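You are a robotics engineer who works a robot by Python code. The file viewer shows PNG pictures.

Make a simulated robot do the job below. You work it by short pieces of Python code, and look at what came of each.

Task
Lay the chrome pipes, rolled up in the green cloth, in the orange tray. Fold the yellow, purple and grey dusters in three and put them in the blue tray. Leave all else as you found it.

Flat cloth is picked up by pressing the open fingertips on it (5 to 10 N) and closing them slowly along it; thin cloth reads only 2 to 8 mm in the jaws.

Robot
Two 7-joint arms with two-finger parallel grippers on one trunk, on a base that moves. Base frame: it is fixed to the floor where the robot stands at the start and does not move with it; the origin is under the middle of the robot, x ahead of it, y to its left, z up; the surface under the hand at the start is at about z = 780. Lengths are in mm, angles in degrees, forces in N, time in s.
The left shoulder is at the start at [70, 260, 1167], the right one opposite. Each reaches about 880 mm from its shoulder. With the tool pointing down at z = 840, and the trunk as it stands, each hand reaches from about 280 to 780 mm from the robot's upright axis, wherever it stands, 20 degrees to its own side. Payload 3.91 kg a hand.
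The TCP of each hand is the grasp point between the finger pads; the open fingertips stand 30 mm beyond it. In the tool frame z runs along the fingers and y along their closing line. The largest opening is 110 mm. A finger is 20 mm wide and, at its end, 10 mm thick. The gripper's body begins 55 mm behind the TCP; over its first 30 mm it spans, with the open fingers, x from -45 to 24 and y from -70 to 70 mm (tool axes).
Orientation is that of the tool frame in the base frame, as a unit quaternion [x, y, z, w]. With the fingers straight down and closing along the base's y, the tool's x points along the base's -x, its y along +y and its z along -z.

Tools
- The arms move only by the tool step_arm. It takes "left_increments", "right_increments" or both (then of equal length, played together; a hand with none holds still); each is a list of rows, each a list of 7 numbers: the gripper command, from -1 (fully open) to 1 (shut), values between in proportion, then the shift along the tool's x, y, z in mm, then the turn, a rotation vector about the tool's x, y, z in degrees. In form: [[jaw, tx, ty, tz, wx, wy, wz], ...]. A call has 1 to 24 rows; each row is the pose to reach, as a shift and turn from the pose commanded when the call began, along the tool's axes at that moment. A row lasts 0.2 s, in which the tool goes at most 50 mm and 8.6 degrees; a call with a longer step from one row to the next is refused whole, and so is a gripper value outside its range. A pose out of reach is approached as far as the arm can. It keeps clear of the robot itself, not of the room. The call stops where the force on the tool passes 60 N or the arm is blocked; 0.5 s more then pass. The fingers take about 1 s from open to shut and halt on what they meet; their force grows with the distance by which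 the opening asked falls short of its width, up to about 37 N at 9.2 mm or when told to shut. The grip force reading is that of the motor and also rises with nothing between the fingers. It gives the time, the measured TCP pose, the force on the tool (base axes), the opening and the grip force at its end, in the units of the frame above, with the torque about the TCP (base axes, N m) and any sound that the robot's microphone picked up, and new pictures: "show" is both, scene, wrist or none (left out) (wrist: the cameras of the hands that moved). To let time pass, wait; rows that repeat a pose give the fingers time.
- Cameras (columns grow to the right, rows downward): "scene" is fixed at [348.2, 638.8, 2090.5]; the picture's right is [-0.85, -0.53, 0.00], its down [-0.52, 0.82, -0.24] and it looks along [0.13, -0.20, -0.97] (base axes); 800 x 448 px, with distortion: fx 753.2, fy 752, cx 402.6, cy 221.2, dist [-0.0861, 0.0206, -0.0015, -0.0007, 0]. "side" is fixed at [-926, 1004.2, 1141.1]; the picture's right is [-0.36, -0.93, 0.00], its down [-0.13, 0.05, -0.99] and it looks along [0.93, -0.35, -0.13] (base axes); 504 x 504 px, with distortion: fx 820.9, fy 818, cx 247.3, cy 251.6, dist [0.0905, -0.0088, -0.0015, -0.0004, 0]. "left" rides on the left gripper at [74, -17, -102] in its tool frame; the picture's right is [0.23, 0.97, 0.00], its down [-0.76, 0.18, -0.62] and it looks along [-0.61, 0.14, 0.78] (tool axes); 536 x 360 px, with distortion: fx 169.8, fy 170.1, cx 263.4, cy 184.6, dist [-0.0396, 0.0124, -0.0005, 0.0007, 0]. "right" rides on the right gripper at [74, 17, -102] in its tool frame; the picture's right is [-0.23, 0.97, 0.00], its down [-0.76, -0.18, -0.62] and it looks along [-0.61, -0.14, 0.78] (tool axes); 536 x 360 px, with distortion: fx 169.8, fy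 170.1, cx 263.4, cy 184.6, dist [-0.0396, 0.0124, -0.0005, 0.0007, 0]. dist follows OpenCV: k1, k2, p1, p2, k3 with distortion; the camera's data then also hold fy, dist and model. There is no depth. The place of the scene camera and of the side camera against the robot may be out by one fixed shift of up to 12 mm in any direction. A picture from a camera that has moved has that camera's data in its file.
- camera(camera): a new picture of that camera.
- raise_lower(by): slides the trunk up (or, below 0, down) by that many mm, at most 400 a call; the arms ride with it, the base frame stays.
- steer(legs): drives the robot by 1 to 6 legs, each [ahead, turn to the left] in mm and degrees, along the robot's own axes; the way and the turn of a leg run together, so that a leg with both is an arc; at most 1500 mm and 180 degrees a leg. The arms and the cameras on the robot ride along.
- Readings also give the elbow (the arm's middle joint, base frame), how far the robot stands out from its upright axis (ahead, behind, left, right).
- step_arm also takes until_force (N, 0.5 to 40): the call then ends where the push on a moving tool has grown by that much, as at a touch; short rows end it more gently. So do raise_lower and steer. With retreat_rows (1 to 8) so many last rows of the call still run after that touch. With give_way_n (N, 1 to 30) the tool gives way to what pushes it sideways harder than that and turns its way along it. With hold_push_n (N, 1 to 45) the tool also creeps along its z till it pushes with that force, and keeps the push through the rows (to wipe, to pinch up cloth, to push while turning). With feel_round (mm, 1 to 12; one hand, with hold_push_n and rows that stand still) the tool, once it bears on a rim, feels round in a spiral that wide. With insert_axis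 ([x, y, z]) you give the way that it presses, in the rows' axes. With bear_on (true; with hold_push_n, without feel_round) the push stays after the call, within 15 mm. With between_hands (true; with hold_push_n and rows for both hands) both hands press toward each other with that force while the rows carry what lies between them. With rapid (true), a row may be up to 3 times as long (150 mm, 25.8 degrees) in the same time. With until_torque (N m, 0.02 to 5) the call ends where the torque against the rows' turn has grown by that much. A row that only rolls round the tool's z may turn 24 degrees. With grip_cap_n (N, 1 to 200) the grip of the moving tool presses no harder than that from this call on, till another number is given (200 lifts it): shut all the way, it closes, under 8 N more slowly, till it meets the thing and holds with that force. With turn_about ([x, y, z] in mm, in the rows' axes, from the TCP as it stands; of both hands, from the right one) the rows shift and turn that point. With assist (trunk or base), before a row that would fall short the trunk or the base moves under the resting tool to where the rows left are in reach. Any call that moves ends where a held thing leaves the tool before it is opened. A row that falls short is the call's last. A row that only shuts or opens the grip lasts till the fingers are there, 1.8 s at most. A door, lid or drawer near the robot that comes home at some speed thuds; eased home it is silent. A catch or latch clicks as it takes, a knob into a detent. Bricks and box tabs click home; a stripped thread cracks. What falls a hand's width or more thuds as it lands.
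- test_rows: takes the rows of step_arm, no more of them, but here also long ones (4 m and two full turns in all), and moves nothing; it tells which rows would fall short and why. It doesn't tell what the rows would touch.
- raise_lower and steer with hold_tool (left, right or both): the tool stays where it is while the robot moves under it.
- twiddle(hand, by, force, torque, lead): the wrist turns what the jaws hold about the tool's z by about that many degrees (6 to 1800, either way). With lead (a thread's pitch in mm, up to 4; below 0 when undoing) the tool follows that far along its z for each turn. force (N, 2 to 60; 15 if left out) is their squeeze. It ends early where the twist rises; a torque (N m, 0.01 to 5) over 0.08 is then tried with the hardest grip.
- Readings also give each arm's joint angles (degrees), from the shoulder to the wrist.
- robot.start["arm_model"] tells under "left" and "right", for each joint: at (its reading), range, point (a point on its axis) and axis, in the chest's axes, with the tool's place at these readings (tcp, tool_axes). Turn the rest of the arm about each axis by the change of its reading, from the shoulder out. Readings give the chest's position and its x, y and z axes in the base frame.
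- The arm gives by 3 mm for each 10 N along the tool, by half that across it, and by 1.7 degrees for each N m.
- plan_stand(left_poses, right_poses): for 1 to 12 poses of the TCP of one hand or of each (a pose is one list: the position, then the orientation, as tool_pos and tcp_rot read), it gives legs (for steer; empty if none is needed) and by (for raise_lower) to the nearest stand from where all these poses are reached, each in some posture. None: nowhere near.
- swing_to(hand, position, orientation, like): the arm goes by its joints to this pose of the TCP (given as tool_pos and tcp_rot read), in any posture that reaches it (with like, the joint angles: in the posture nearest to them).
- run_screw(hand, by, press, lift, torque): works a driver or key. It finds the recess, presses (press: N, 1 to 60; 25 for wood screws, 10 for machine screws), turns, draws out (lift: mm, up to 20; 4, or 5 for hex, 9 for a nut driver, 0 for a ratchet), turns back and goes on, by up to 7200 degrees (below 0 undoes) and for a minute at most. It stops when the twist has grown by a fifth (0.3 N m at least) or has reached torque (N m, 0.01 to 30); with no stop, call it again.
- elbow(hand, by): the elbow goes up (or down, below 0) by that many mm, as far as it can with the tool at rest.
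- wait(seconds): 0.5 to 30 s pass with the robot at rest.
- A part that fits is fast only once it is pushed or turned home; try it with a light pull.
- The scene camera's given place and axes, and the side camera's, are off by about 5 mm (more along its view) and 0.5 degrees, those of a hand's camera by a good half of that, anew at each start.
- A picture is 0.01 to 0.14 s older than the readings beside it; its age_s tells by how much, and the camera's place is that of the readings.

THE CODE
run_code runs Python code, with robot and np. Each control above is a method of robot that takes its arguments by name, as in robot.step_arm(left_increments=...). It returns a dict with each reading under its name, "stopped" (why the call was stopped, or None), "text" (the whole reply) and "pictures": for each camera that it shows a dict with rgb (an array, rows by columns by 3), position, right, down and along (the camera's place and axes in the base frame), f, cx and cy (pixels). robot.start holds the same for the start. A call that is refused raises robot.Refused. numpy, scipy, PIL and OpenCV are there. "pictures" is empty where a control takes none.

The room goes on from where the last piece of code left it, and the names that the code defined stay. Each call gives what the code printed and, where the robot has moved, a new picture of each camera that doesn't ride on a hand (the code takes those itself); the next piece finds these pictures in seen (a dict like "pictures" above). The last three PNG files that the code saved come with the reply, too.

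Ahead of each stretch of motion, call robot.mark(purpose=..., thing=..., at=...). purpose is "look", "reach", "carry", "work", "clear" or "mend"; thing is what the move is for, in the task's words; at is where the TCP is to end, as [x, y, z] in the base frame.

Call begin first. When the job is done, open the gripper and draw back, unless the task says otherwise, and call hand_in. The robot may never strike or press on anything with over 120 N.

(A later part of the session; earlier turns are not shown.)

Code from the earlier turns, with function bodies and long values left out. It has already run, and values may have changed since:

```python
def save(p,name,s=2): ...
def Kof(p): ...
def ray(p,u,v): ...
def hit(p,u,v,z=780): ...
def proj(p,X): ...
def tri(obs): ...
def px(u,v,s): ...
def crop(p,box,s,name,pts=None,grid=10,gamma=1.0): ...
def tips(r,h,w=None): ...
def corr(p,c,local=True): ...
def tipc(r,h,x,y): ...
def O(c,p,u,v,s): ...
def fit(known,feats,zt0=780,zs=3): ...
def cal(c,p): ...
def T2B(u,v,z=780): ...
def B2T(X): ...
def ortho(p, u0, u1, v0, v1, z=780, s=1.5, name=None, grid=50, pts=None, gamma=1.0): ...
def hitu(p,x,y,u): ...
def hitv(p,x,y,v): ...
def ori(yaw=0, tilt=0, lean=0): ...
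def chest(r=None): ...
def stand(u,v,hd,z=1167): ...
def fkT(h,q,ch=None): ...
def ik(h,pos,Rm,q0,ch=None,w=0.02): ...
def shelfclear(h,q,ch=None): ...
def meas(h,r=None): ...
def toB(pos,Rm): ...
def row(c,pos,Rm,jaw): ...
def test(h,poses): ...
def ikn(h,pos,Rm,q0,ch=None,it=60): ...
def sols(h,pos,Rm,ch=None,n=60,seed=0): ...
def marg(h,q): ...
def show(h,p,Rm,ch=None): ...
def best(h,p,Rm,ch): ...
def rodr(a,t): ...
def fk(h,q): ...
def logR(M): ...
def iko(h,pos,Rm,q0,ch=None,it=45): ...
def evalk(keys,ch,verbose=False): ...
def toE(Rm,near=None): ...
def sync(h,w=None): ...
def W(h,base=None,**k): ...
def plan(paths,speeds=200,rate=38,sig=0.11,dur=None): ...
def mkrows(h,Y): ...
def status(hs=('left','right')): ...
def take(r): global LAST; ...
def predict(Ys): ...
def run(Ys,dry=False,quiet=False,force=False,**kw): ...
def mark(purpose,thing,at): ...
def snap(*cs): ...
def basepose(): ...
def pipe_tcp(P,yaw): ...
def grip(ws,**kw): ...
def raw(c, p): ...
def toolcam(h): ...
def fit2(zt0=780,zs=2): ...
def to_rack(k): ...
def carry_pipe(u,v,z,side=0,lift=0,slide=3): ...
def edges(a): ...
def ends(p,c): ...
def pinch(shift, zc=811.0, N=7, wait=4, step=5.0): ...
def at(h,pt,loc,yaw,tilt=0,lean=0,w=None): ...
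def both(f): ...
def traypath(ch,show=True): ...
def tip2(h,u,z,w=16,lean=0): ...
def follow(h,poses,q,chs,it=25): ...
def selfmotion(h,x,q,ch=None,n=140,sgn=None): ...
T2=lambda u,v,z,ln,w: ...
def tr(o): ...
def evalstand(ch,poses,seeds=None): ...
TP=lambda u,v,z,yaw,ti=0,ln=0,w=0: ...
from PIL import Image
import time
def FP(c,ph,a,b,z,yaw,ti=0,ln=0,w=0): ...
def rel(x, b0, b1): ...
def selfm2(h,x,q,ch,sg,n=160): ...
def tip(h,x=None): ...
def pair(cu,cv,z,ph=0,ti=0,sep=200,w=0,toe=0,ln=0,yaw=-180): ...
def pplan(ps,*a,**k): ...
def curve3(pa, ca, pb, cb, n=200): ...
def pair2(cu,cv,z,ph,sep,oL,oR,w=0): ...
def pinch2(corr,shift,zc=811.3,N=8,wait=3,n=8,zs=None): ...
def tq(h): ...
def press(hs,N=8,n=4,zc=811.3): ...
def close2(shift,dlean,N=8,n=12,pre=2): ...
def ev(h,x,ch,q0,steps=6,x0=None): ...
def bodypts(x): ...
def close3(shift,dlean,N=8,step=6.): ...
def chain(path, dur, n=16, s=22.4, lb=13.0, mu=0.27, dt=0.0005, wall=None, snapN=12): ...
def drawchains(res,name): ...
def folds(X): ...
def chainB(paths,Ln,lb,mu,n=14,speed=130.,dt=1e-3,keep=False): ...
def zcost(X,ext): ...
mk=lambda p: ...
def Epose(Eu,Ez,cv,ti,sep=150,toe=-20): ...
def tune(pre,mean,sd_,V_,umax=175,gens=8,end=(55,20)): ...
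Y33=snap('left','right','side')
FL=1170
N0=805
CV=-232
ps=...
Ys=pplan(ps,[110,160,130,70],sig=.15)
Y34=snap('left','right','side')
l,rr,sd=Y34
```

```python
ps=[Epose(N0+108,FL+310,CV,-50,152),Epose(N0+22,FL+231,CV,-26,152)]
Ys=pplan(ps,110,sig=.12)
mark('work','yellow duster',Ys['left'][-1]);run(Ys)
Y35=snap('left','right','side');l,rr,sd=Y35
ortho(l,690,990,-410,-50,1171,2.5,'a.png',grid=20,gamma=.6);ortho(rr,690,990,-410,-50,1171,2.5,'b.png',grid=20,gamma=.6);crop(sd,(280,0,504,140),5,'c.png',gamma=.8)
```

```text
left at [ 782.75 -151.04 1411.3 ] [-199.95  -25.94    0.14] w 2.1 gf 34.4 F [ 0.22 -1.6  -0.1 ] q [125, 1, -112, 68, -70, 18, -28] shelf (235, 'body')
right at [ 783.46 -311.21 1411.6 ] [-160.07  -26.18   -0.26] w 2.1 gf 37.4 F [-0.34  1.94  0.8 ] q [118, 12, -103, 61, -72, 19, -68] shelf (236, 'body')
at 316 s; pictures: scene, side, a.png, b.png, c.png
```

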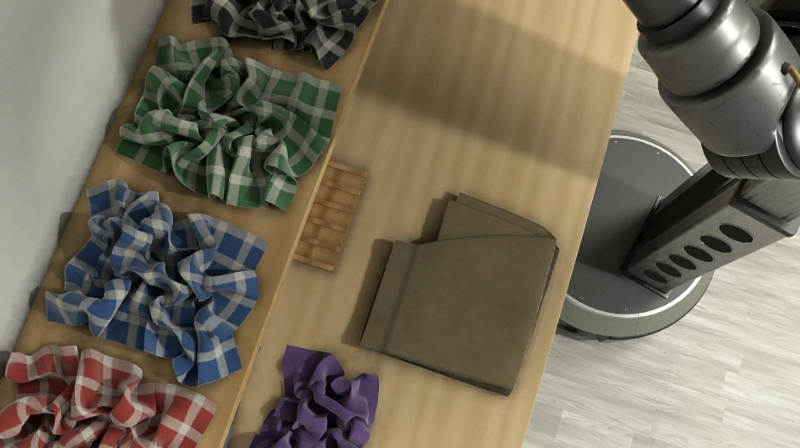

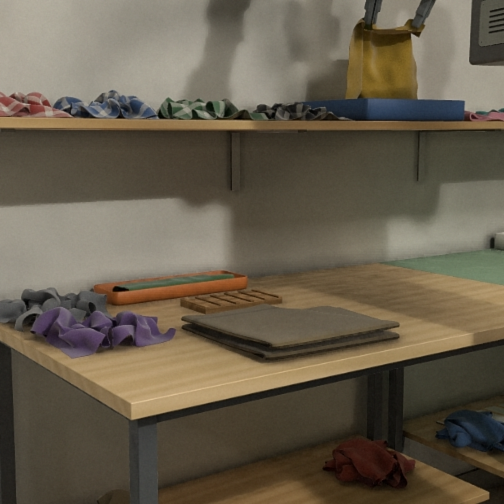

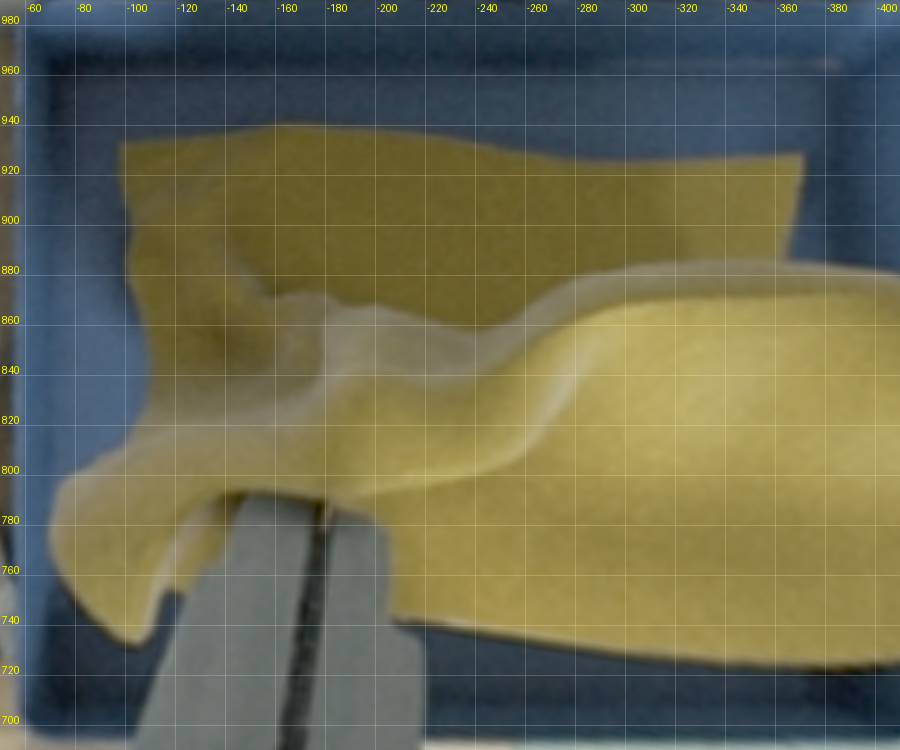

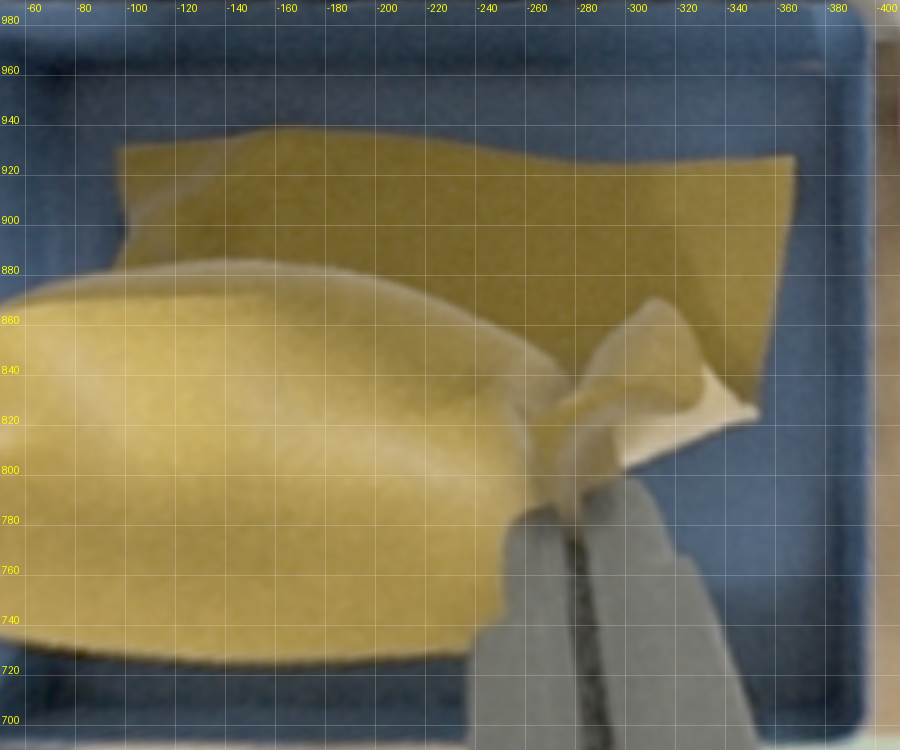

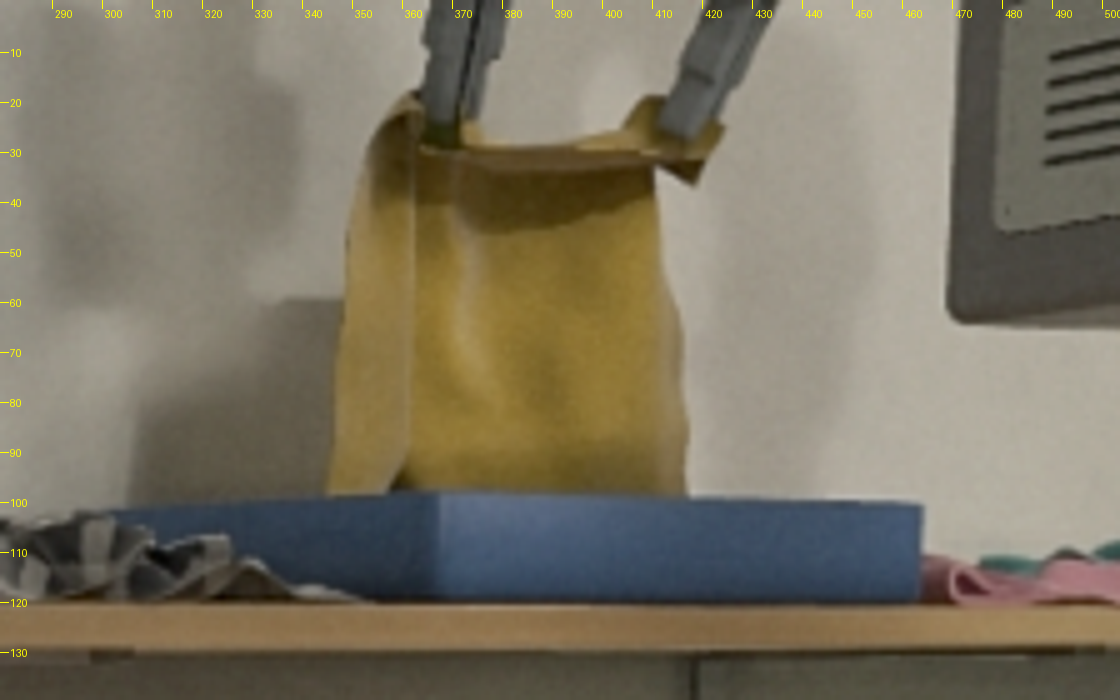

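```python
import time
S,D,L,Rr=snap('scene','side','left','right')
status()
save(S,'a.png',2)
im=Image.new('RGB',(1072*1,360*2*2))
im.paste(Image.fromarray(L['rgb']).resize((1072,720),Image.LANCZOS),(0,0));im.paste(Image.fromarray(Rr['rgb']).resize((1072,720),Image.LANCZOS),(0,720));im.save('b.png')
save(D,'c.png',2)
```

```text
left at [ 782.75 -151.04 1411.3 ] [-199.95  -25.94    0.14] w 2.1 gf 34.4 F [ 0.22 -1.6  -0.1 ] q [125, 1, -112, 68, -70, 18, -28] shelf (235, 'body')
right at [ 783.46 -311.21 1411.6 ] [-160.07  -26.18   -0.26] w 2.1 gf 37.4 F [-0.34  1.94  0.8 ] q [118, 12, -103, 61, -72, 19, -68] shelf (236, 'body')
at 316 s; pictures: a.png, b.png, c.png
```

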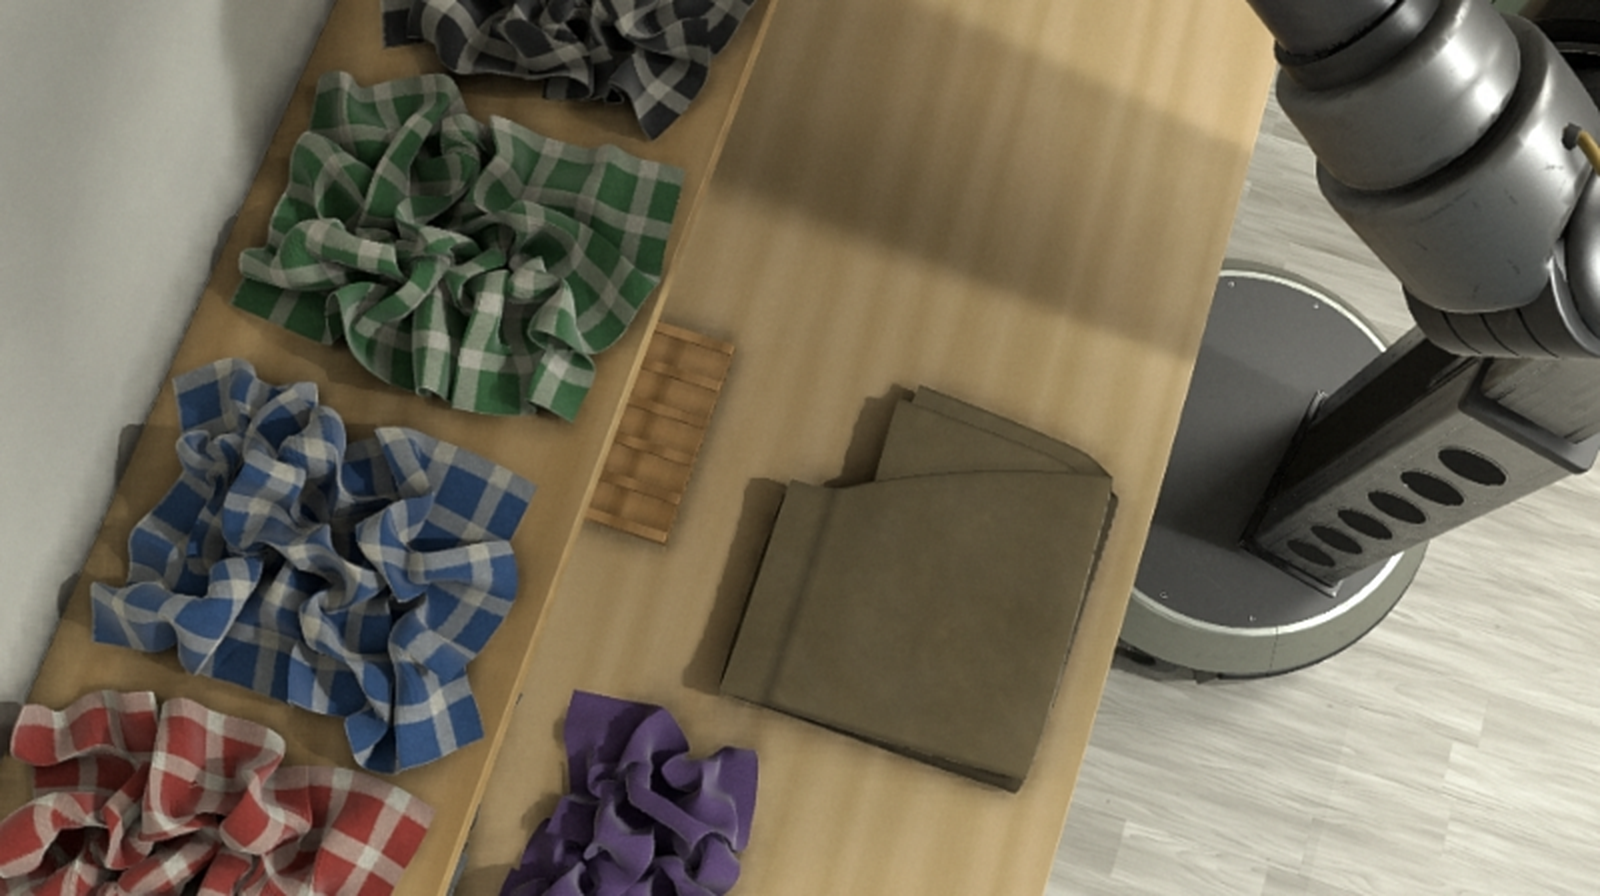

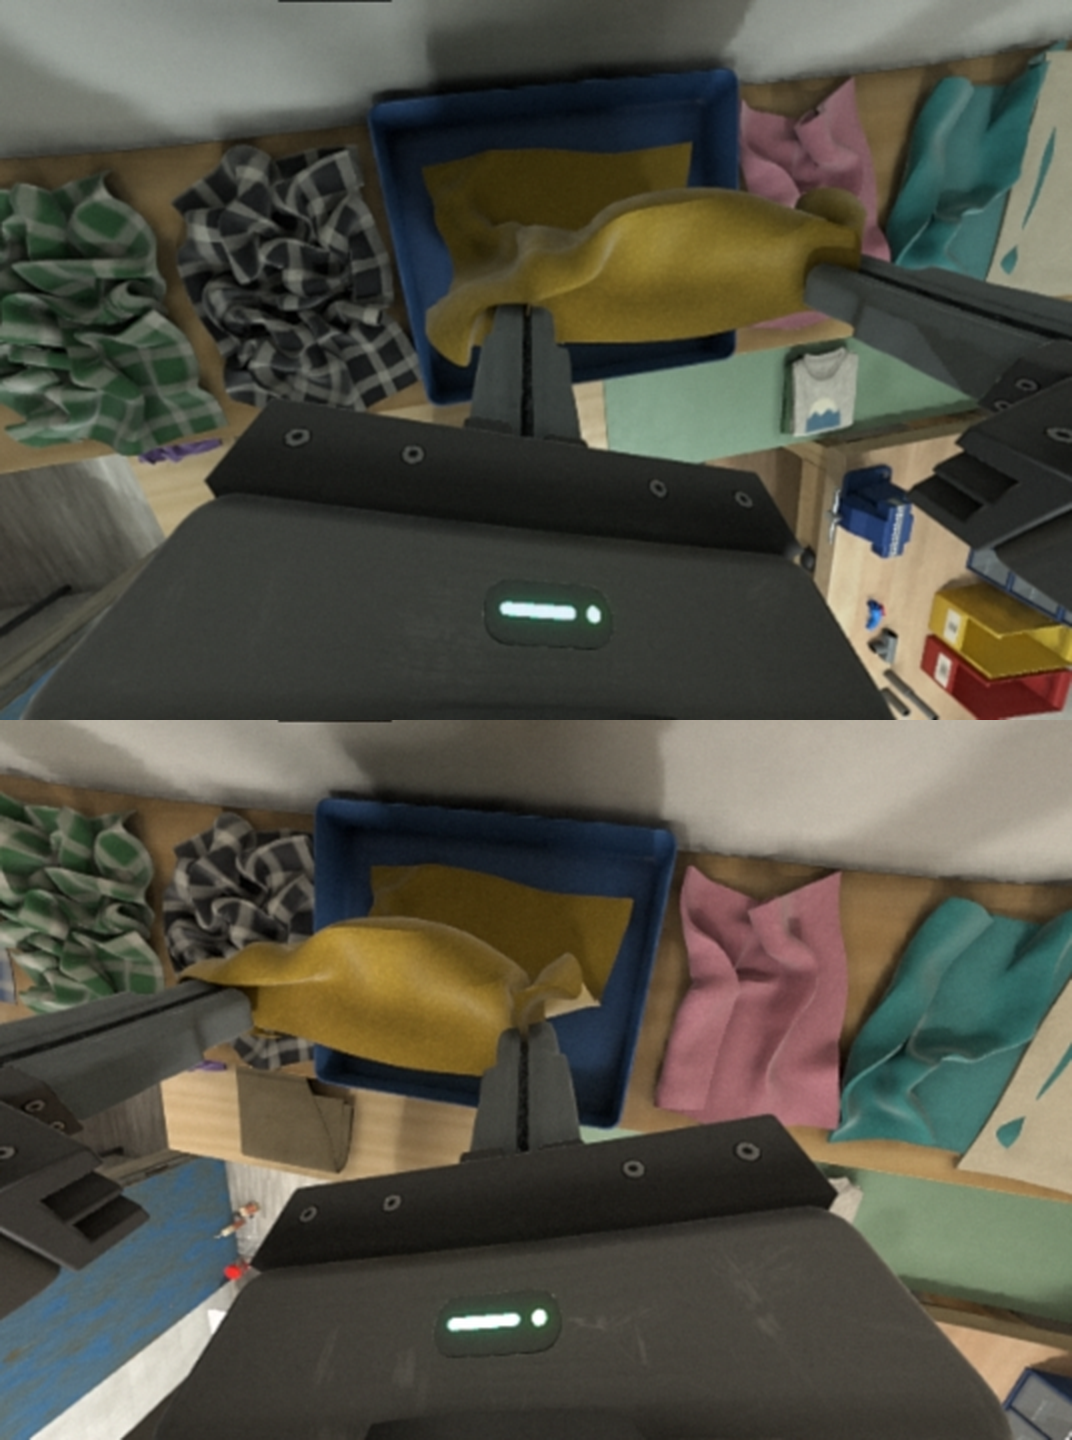

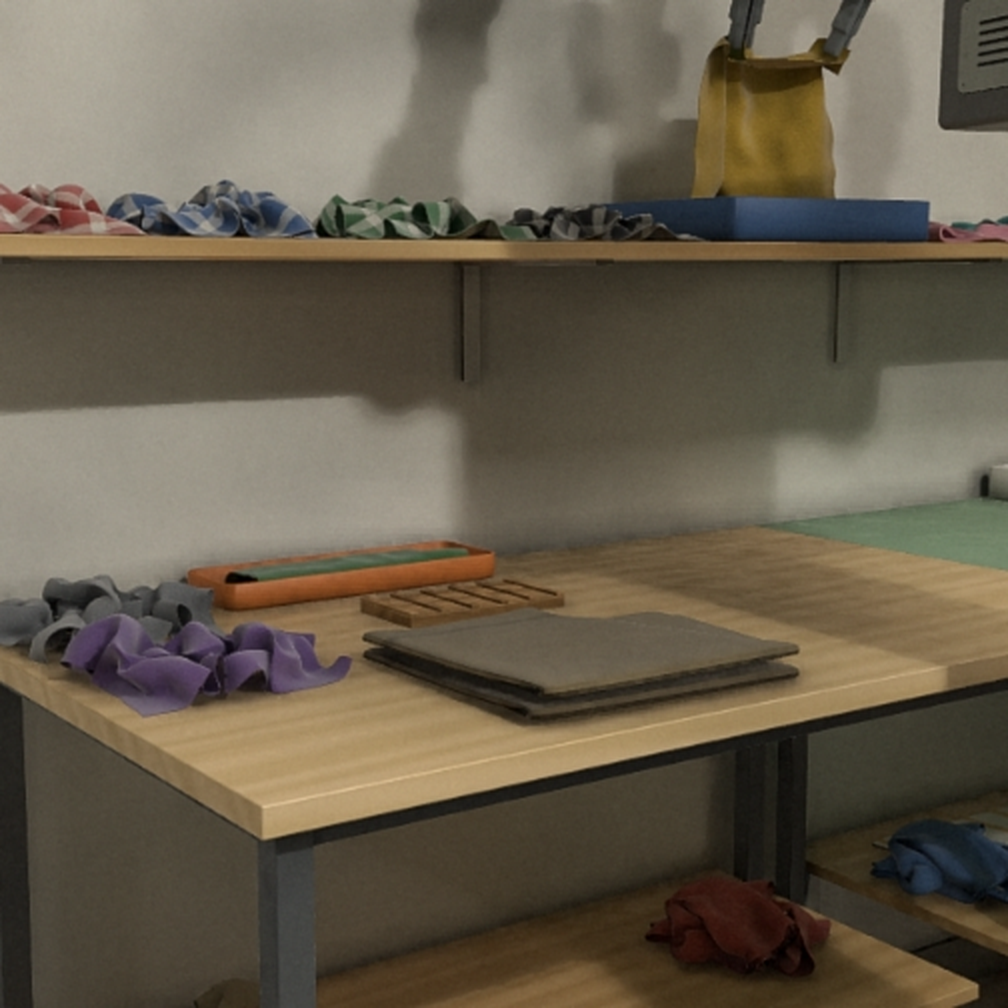

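```python
ps=[Epose(N0+12,FL+200,CV,-28,152),Epose(N0+75,FL+140,CV,-33,152),Epose(N0+152,FL+85,CV,-38,152)]
mark('work','yellow duster',ps[-1]['left'])
run(pplan(ps,100,sig=.1))
time.sleep(1.0)
def both(name,s=2,gamma=1.0):
    L,Rr=snap('left','right')
    im=Image.new('RGB',(536*s,360*s*2))
    for i,p in enumerate((L,Rr)):
        a=p['rgb']
        if gamma!=1: a=(255*(a/255.)**gamma).astype(np.uint8)
        im.paste(Image.fromarray(a).resize((536*s,360*s),Image.LANCZOS),(0,360*s*i))
    im.save(name);return L,Rr
L,Rr=both('b.png',gamma=.8)
D,=snap('side');crop(D,(290,20,504,140),5,'c.png',grid=0)
```

```text
left at [ 911.97 -149.67 1254.9 ] [-200.01  -37.89    0.09] w 2.1 gf 34.1 F [ 0.05 -0.63 -0.3 ] q [105, 0, -122, 52, -48, 2, -38] shelf (69, 'body')
right at [ 911.74 -313.62 1255.5 ] [-160.04  -37.87   -0.19] w 2.1 gf 37.3 F [-0.8   1.33  0.3 ] q [97, -1, -112, 27, -45, 21, -79] shelf (69, 'body')
at 319 s; pictures: scene, side, b.png, c.png
```

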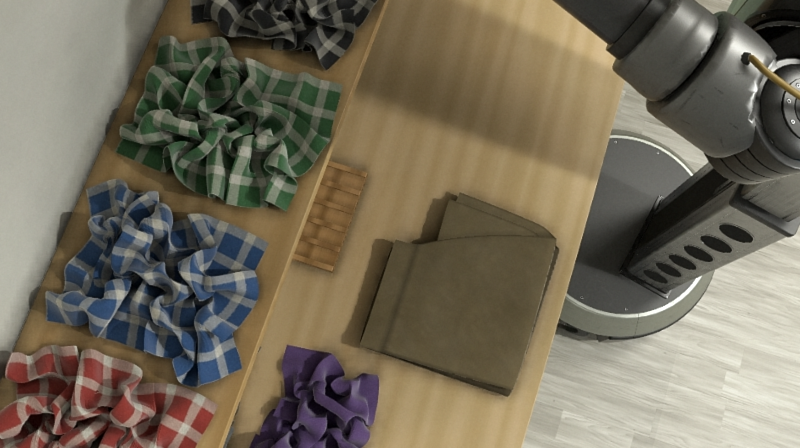

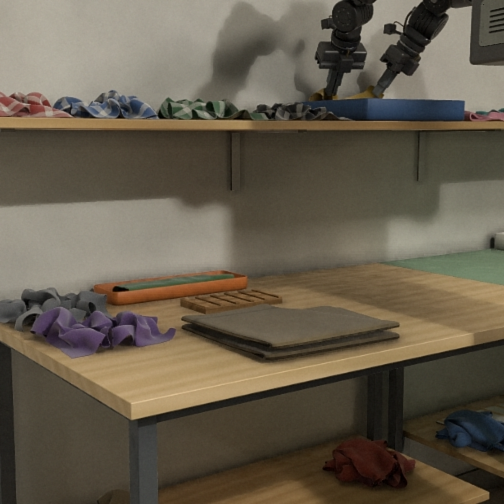

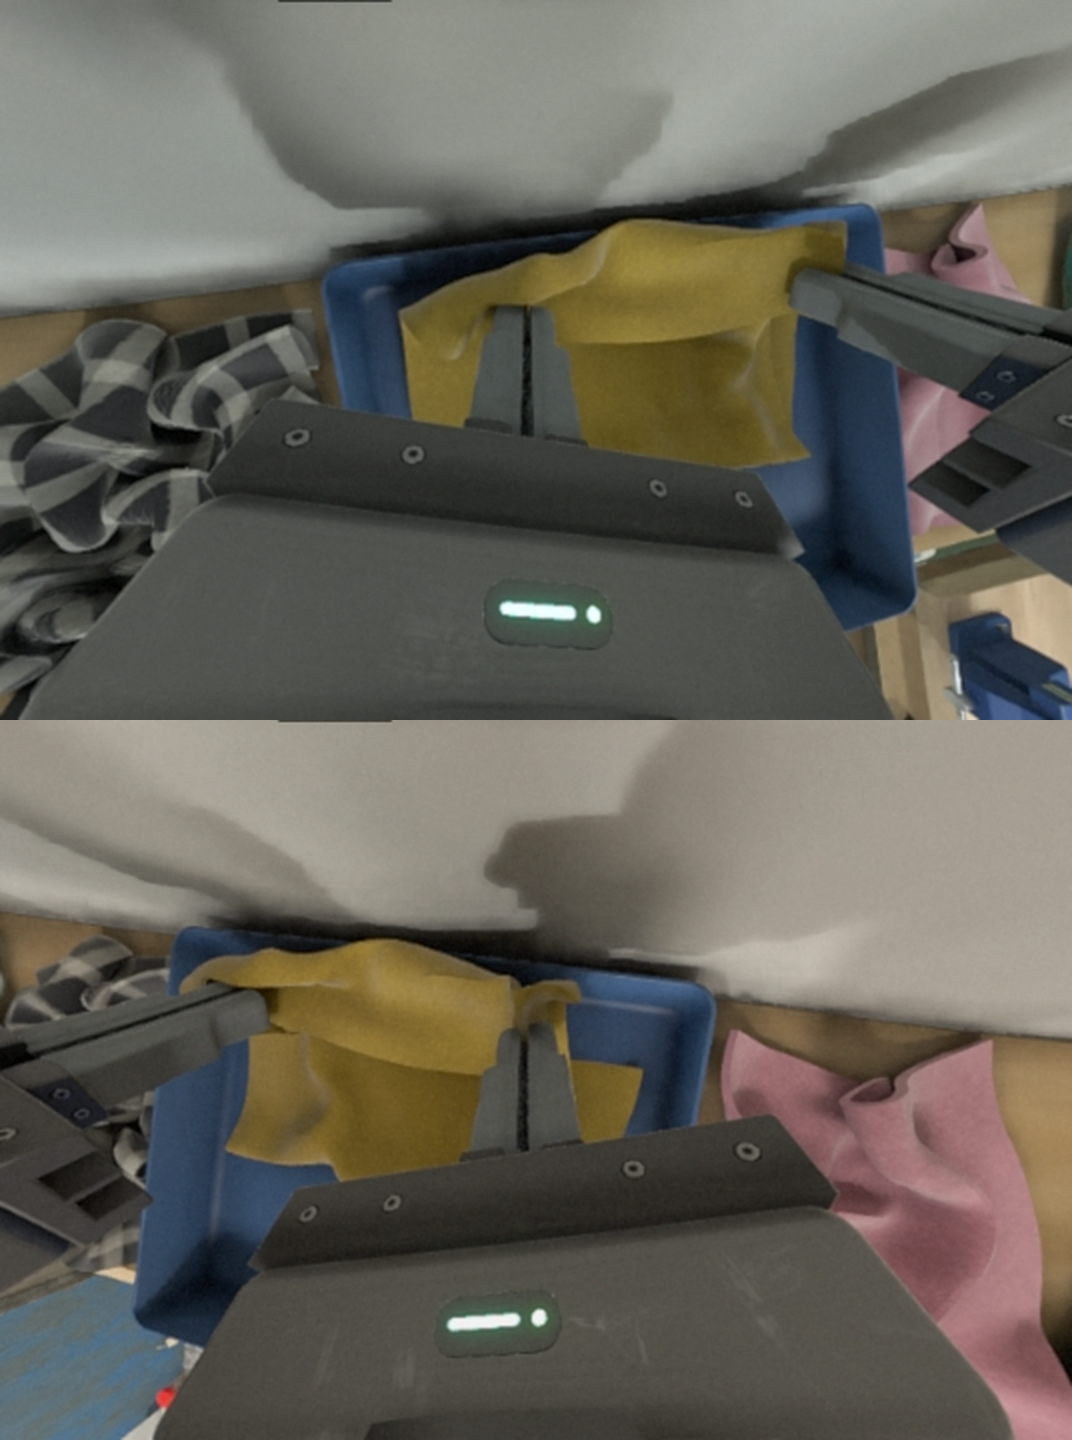

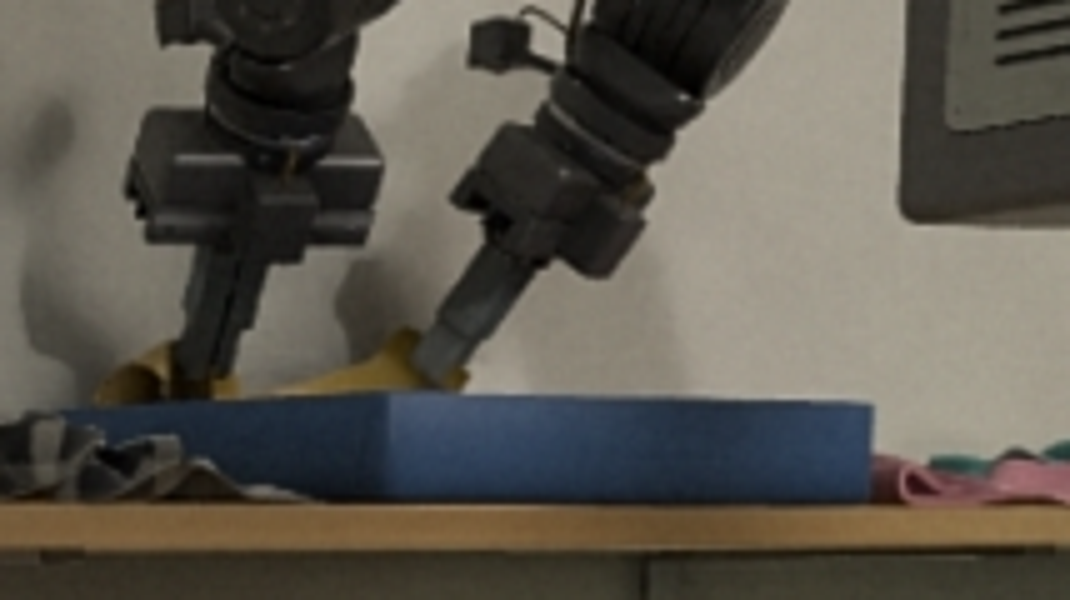

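```python
def trayview(L,Rr,name,z=1176,s=2.2,gamma=.75):
    ortho(L,690,990,-410,-40,z=z,s=s,name='o1.png',gamma=gamma);ortho(Rr,690,990,-410,-40,z=z,s=s,name='o2.png',gamma=gamma)
    a,b=Image.open('o1.png'),Image.open('o2.png');im=Image.new('RGB',(a.width*2,a.height));im.paste(a,(0,0));im.paste(b,(a.width,0));im.save(name)
trayview(L,Rr,'a.png')
```

```text
at 319 s; pictures: o1.png, o2.png, a.png
```

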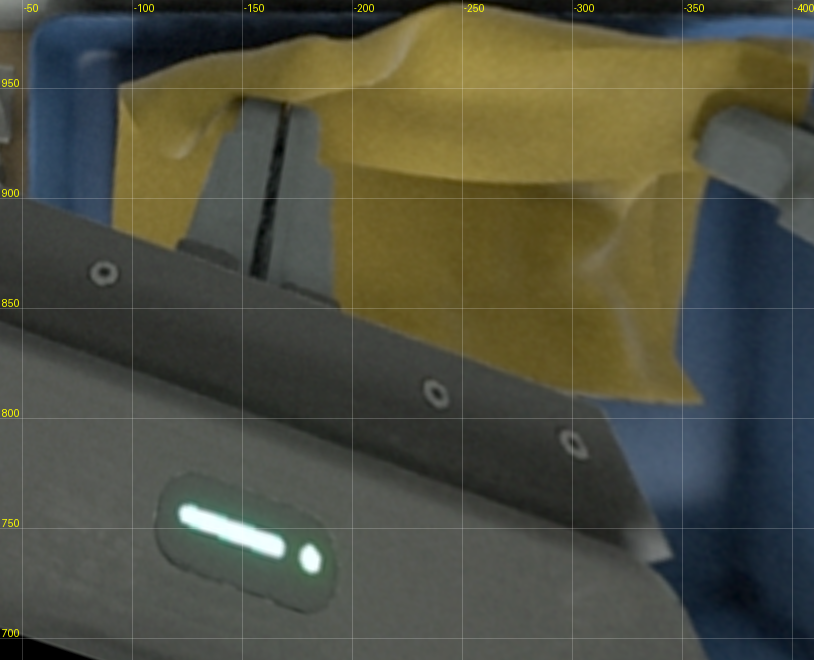

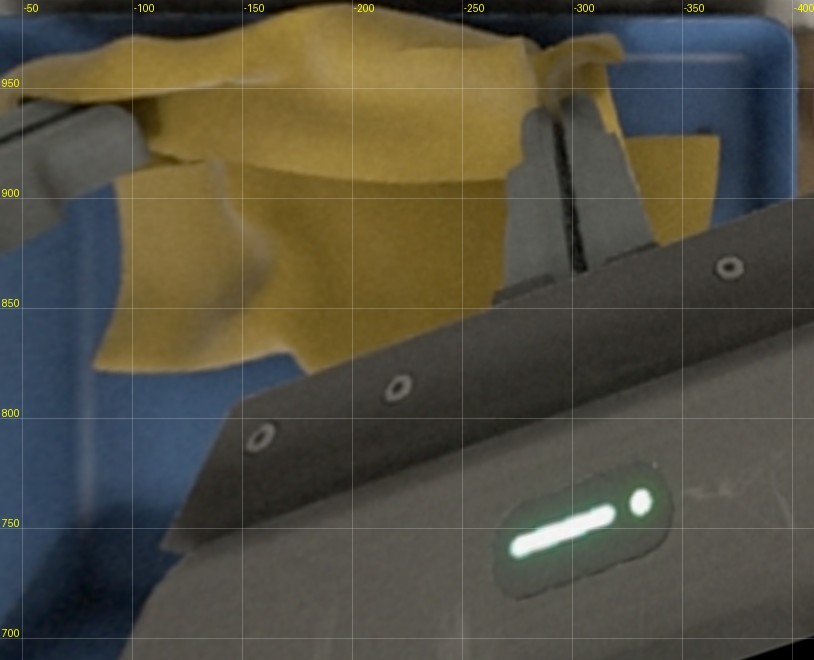

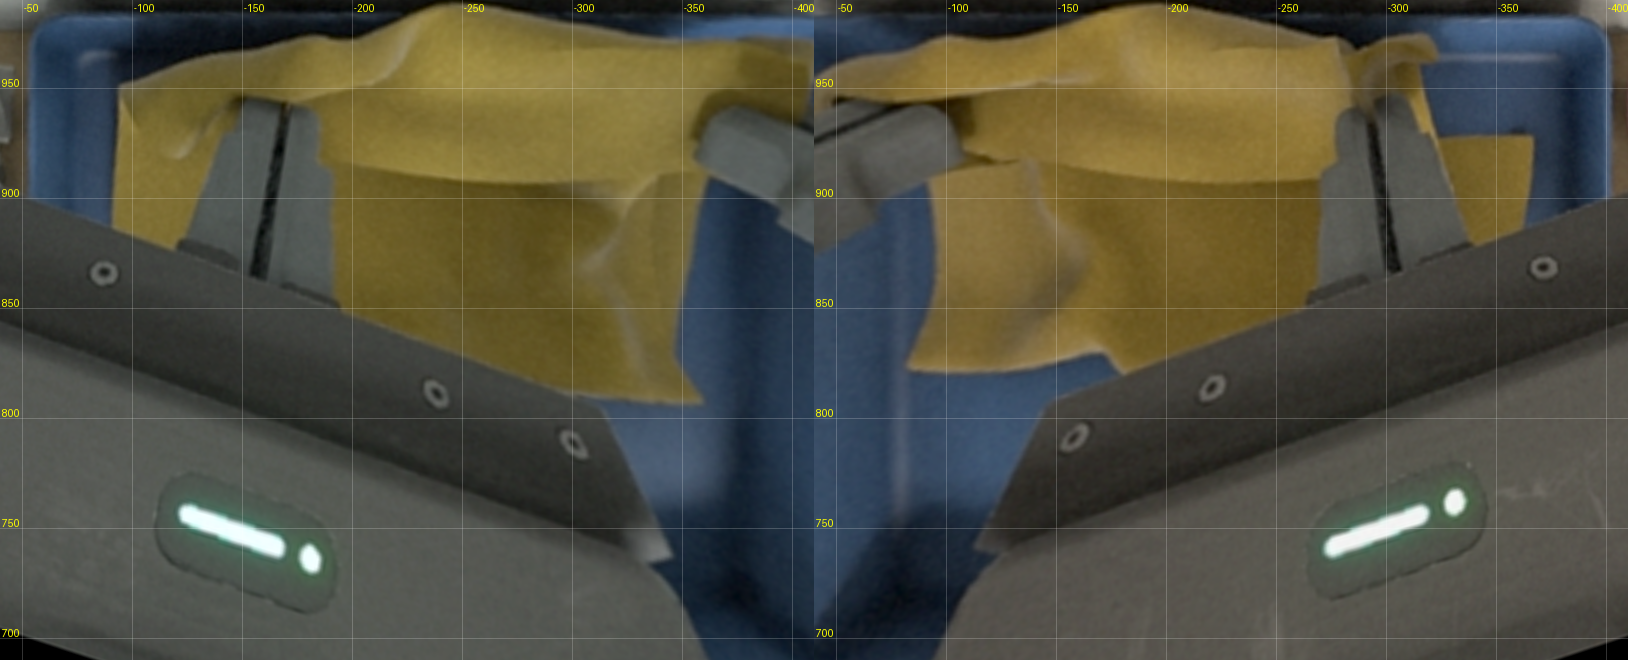

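```python
ps=[Epose(N0+122,FL+72,CV,-30,152,toe=-14),Epose(N0+62,FL+48,CV,-15,152,toe=0)]
mark('work','yellow duster',ps[-1]['left'])
run(pplan(ps,100,sig=.1))
time.sleep(1.0)
L,Rr=both('b.png',gamma=.8)
trayview(L,Rr,'a.png')
D,=snap('side');crop(D,(290,20,504,140),5,'c.png',grid=0)
```

```text
left at [ 822.95 -156.36 1236.9 ] [-179.99  -14.84   -0.16] w 2.1 gf 33.9 F [ 0.17 -0.15  0.  ] q [104, -12, -121, 37, -73, 22, -26] shelf (69, 'body')
right at [ 823.15 -307.75 1237.3 ] [-179.78  -15.05    0.01] w 2.1 gf 36.9 F [-0.12  0.34  0.3 ] q [101, -6, -115, 30, -72, 22, -62] shelf (69, 'body')
at 321 s; pictures: scene, side, o2.png, a.png, c.png
```

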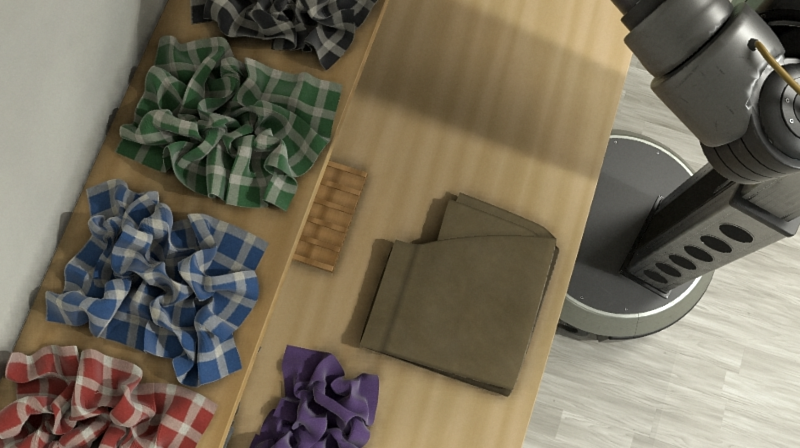

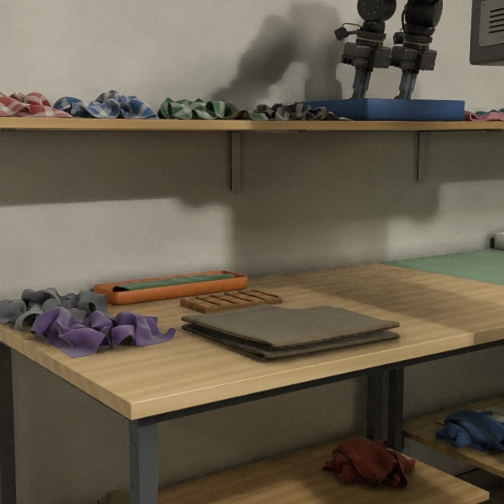

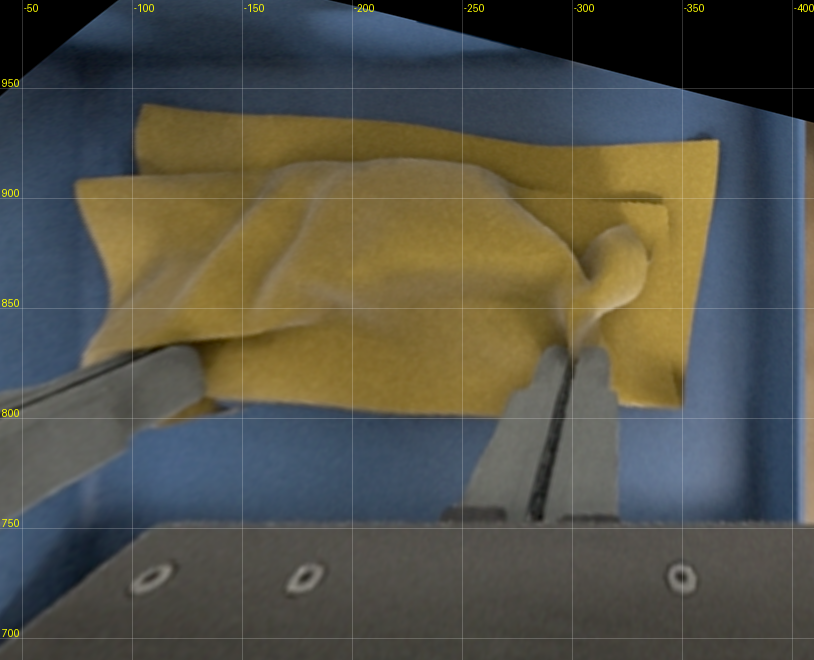

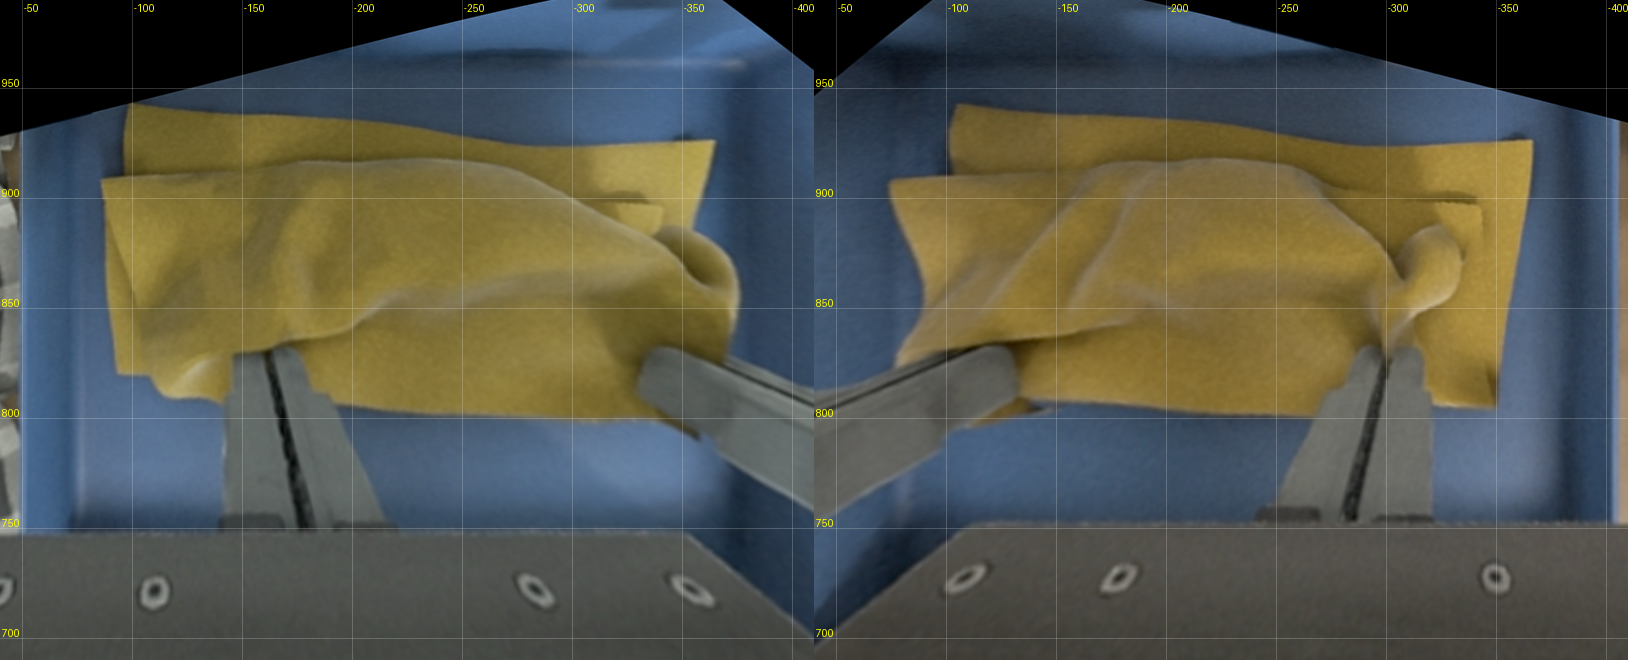

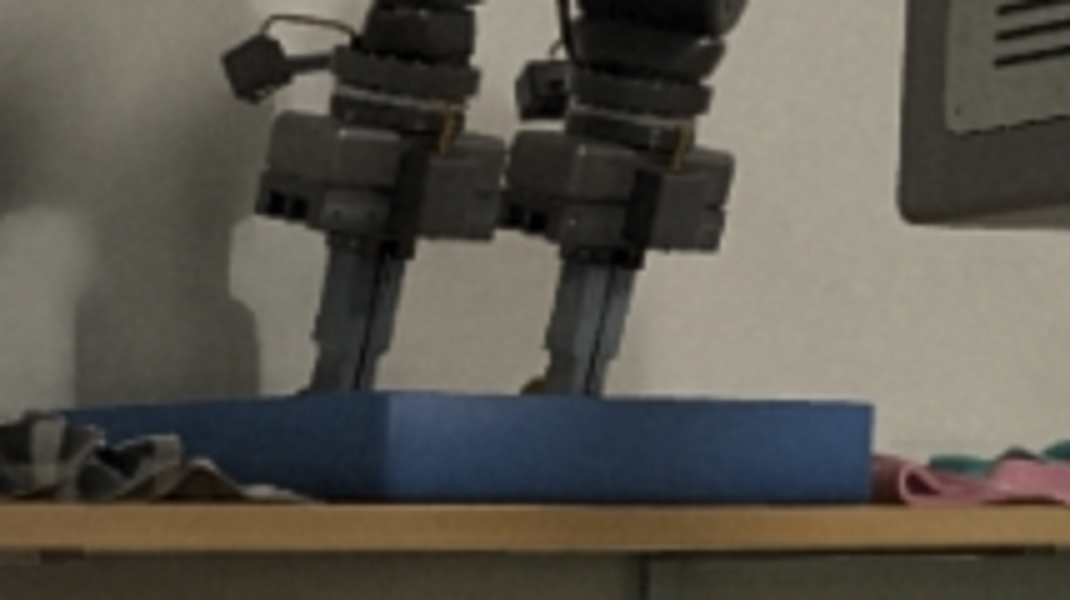

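```python
crop(L,(130,20,480,220),4,'a.png',grid=0,gamma=.75);crop(Rr,(50,20,400,220),4,'b.png',grid=0,gamma=.75)
print(tip('left'),tip('right'),B2T(L['position']),B2T(Rr['position']))
```

```text
[ 830.29 -156.   1208.16] [ 830.29 -308.   1208.16] [ 872.01 -142.05 1356.4 ] [ 871.29 -323.39 1358.42]
at 321 s; pictures: a.png, b.png
```

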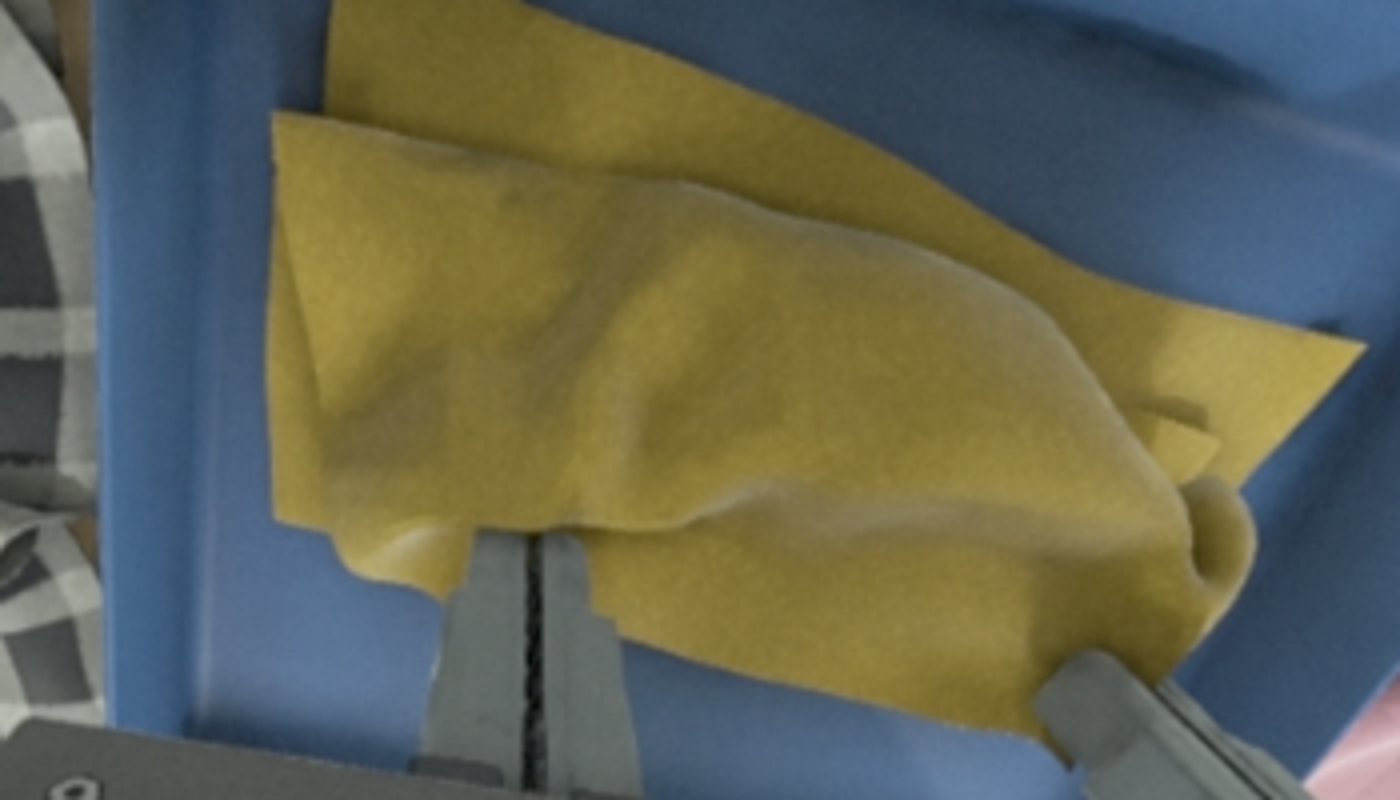

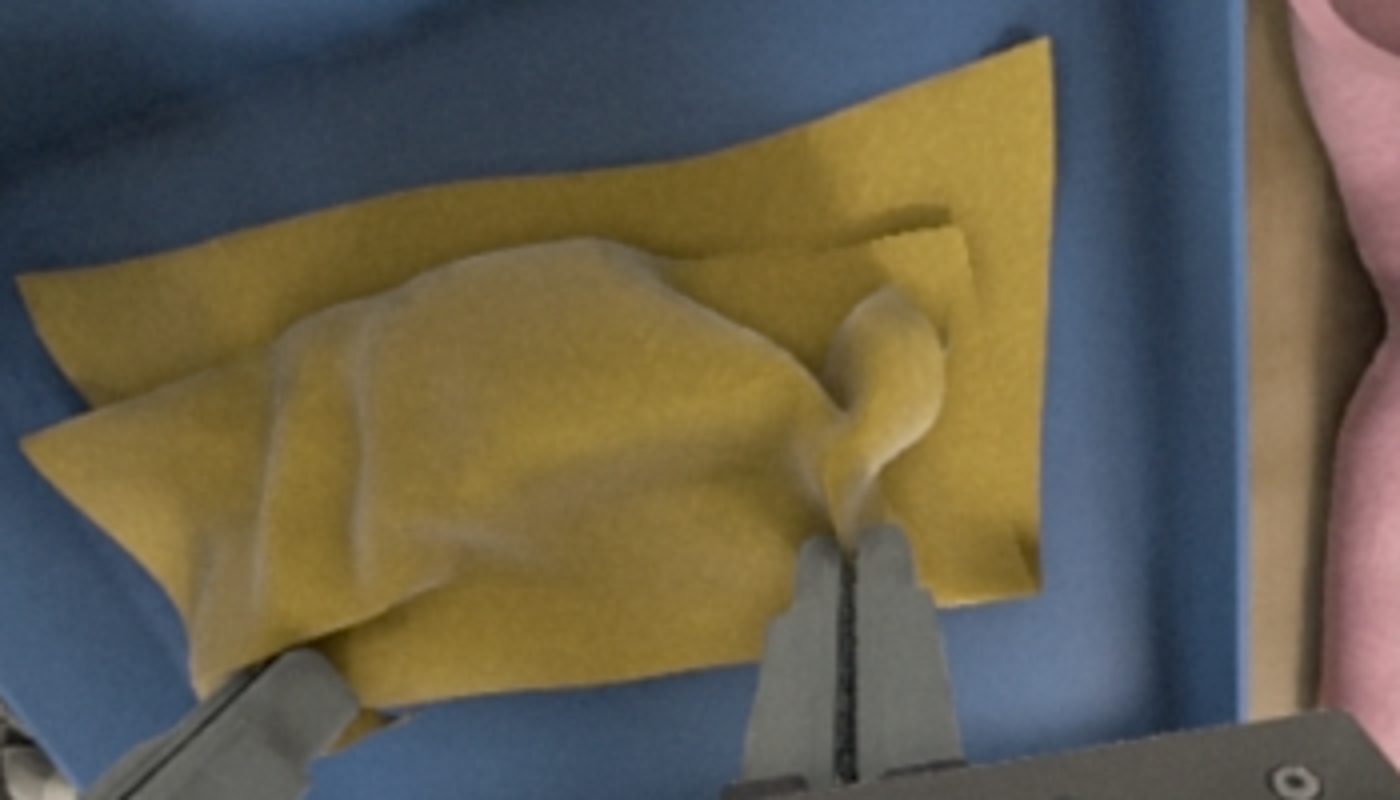

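```python
p=pair(829,CV,1180,0,-8,152)
mark('work','yellow duster',p['left'])
run(pplan([p],60,sig=.08))
print(tq('left'),tq('right'))
L,Rr=snap('left','right');trayview(L,Rr,'a.png')
```

```text
Traceback (most recent call last):
  File "code137", line 3, in <module>
    run(pplan([p],60,sig=.08))
    ~~~^^^^^^^^^^^^^^^^^^^^^^^
  File "code11", line 65, in run
    if 'every row is in reach' not in t: raise RuntimeError(t)
                                         ^^^^^^^^^^^^^^^^^^^^^
RuntimeError: right hand would fall short: row 4 (row 4: joint 3 at its end (1 is at the shoulder); short by 4.0 mm and 1.0 degrees; another posture of the arm reaches the last pose; with assist the robot looks for a place from which the rows are in reach)
at 321 s; pictures: scene, side
```

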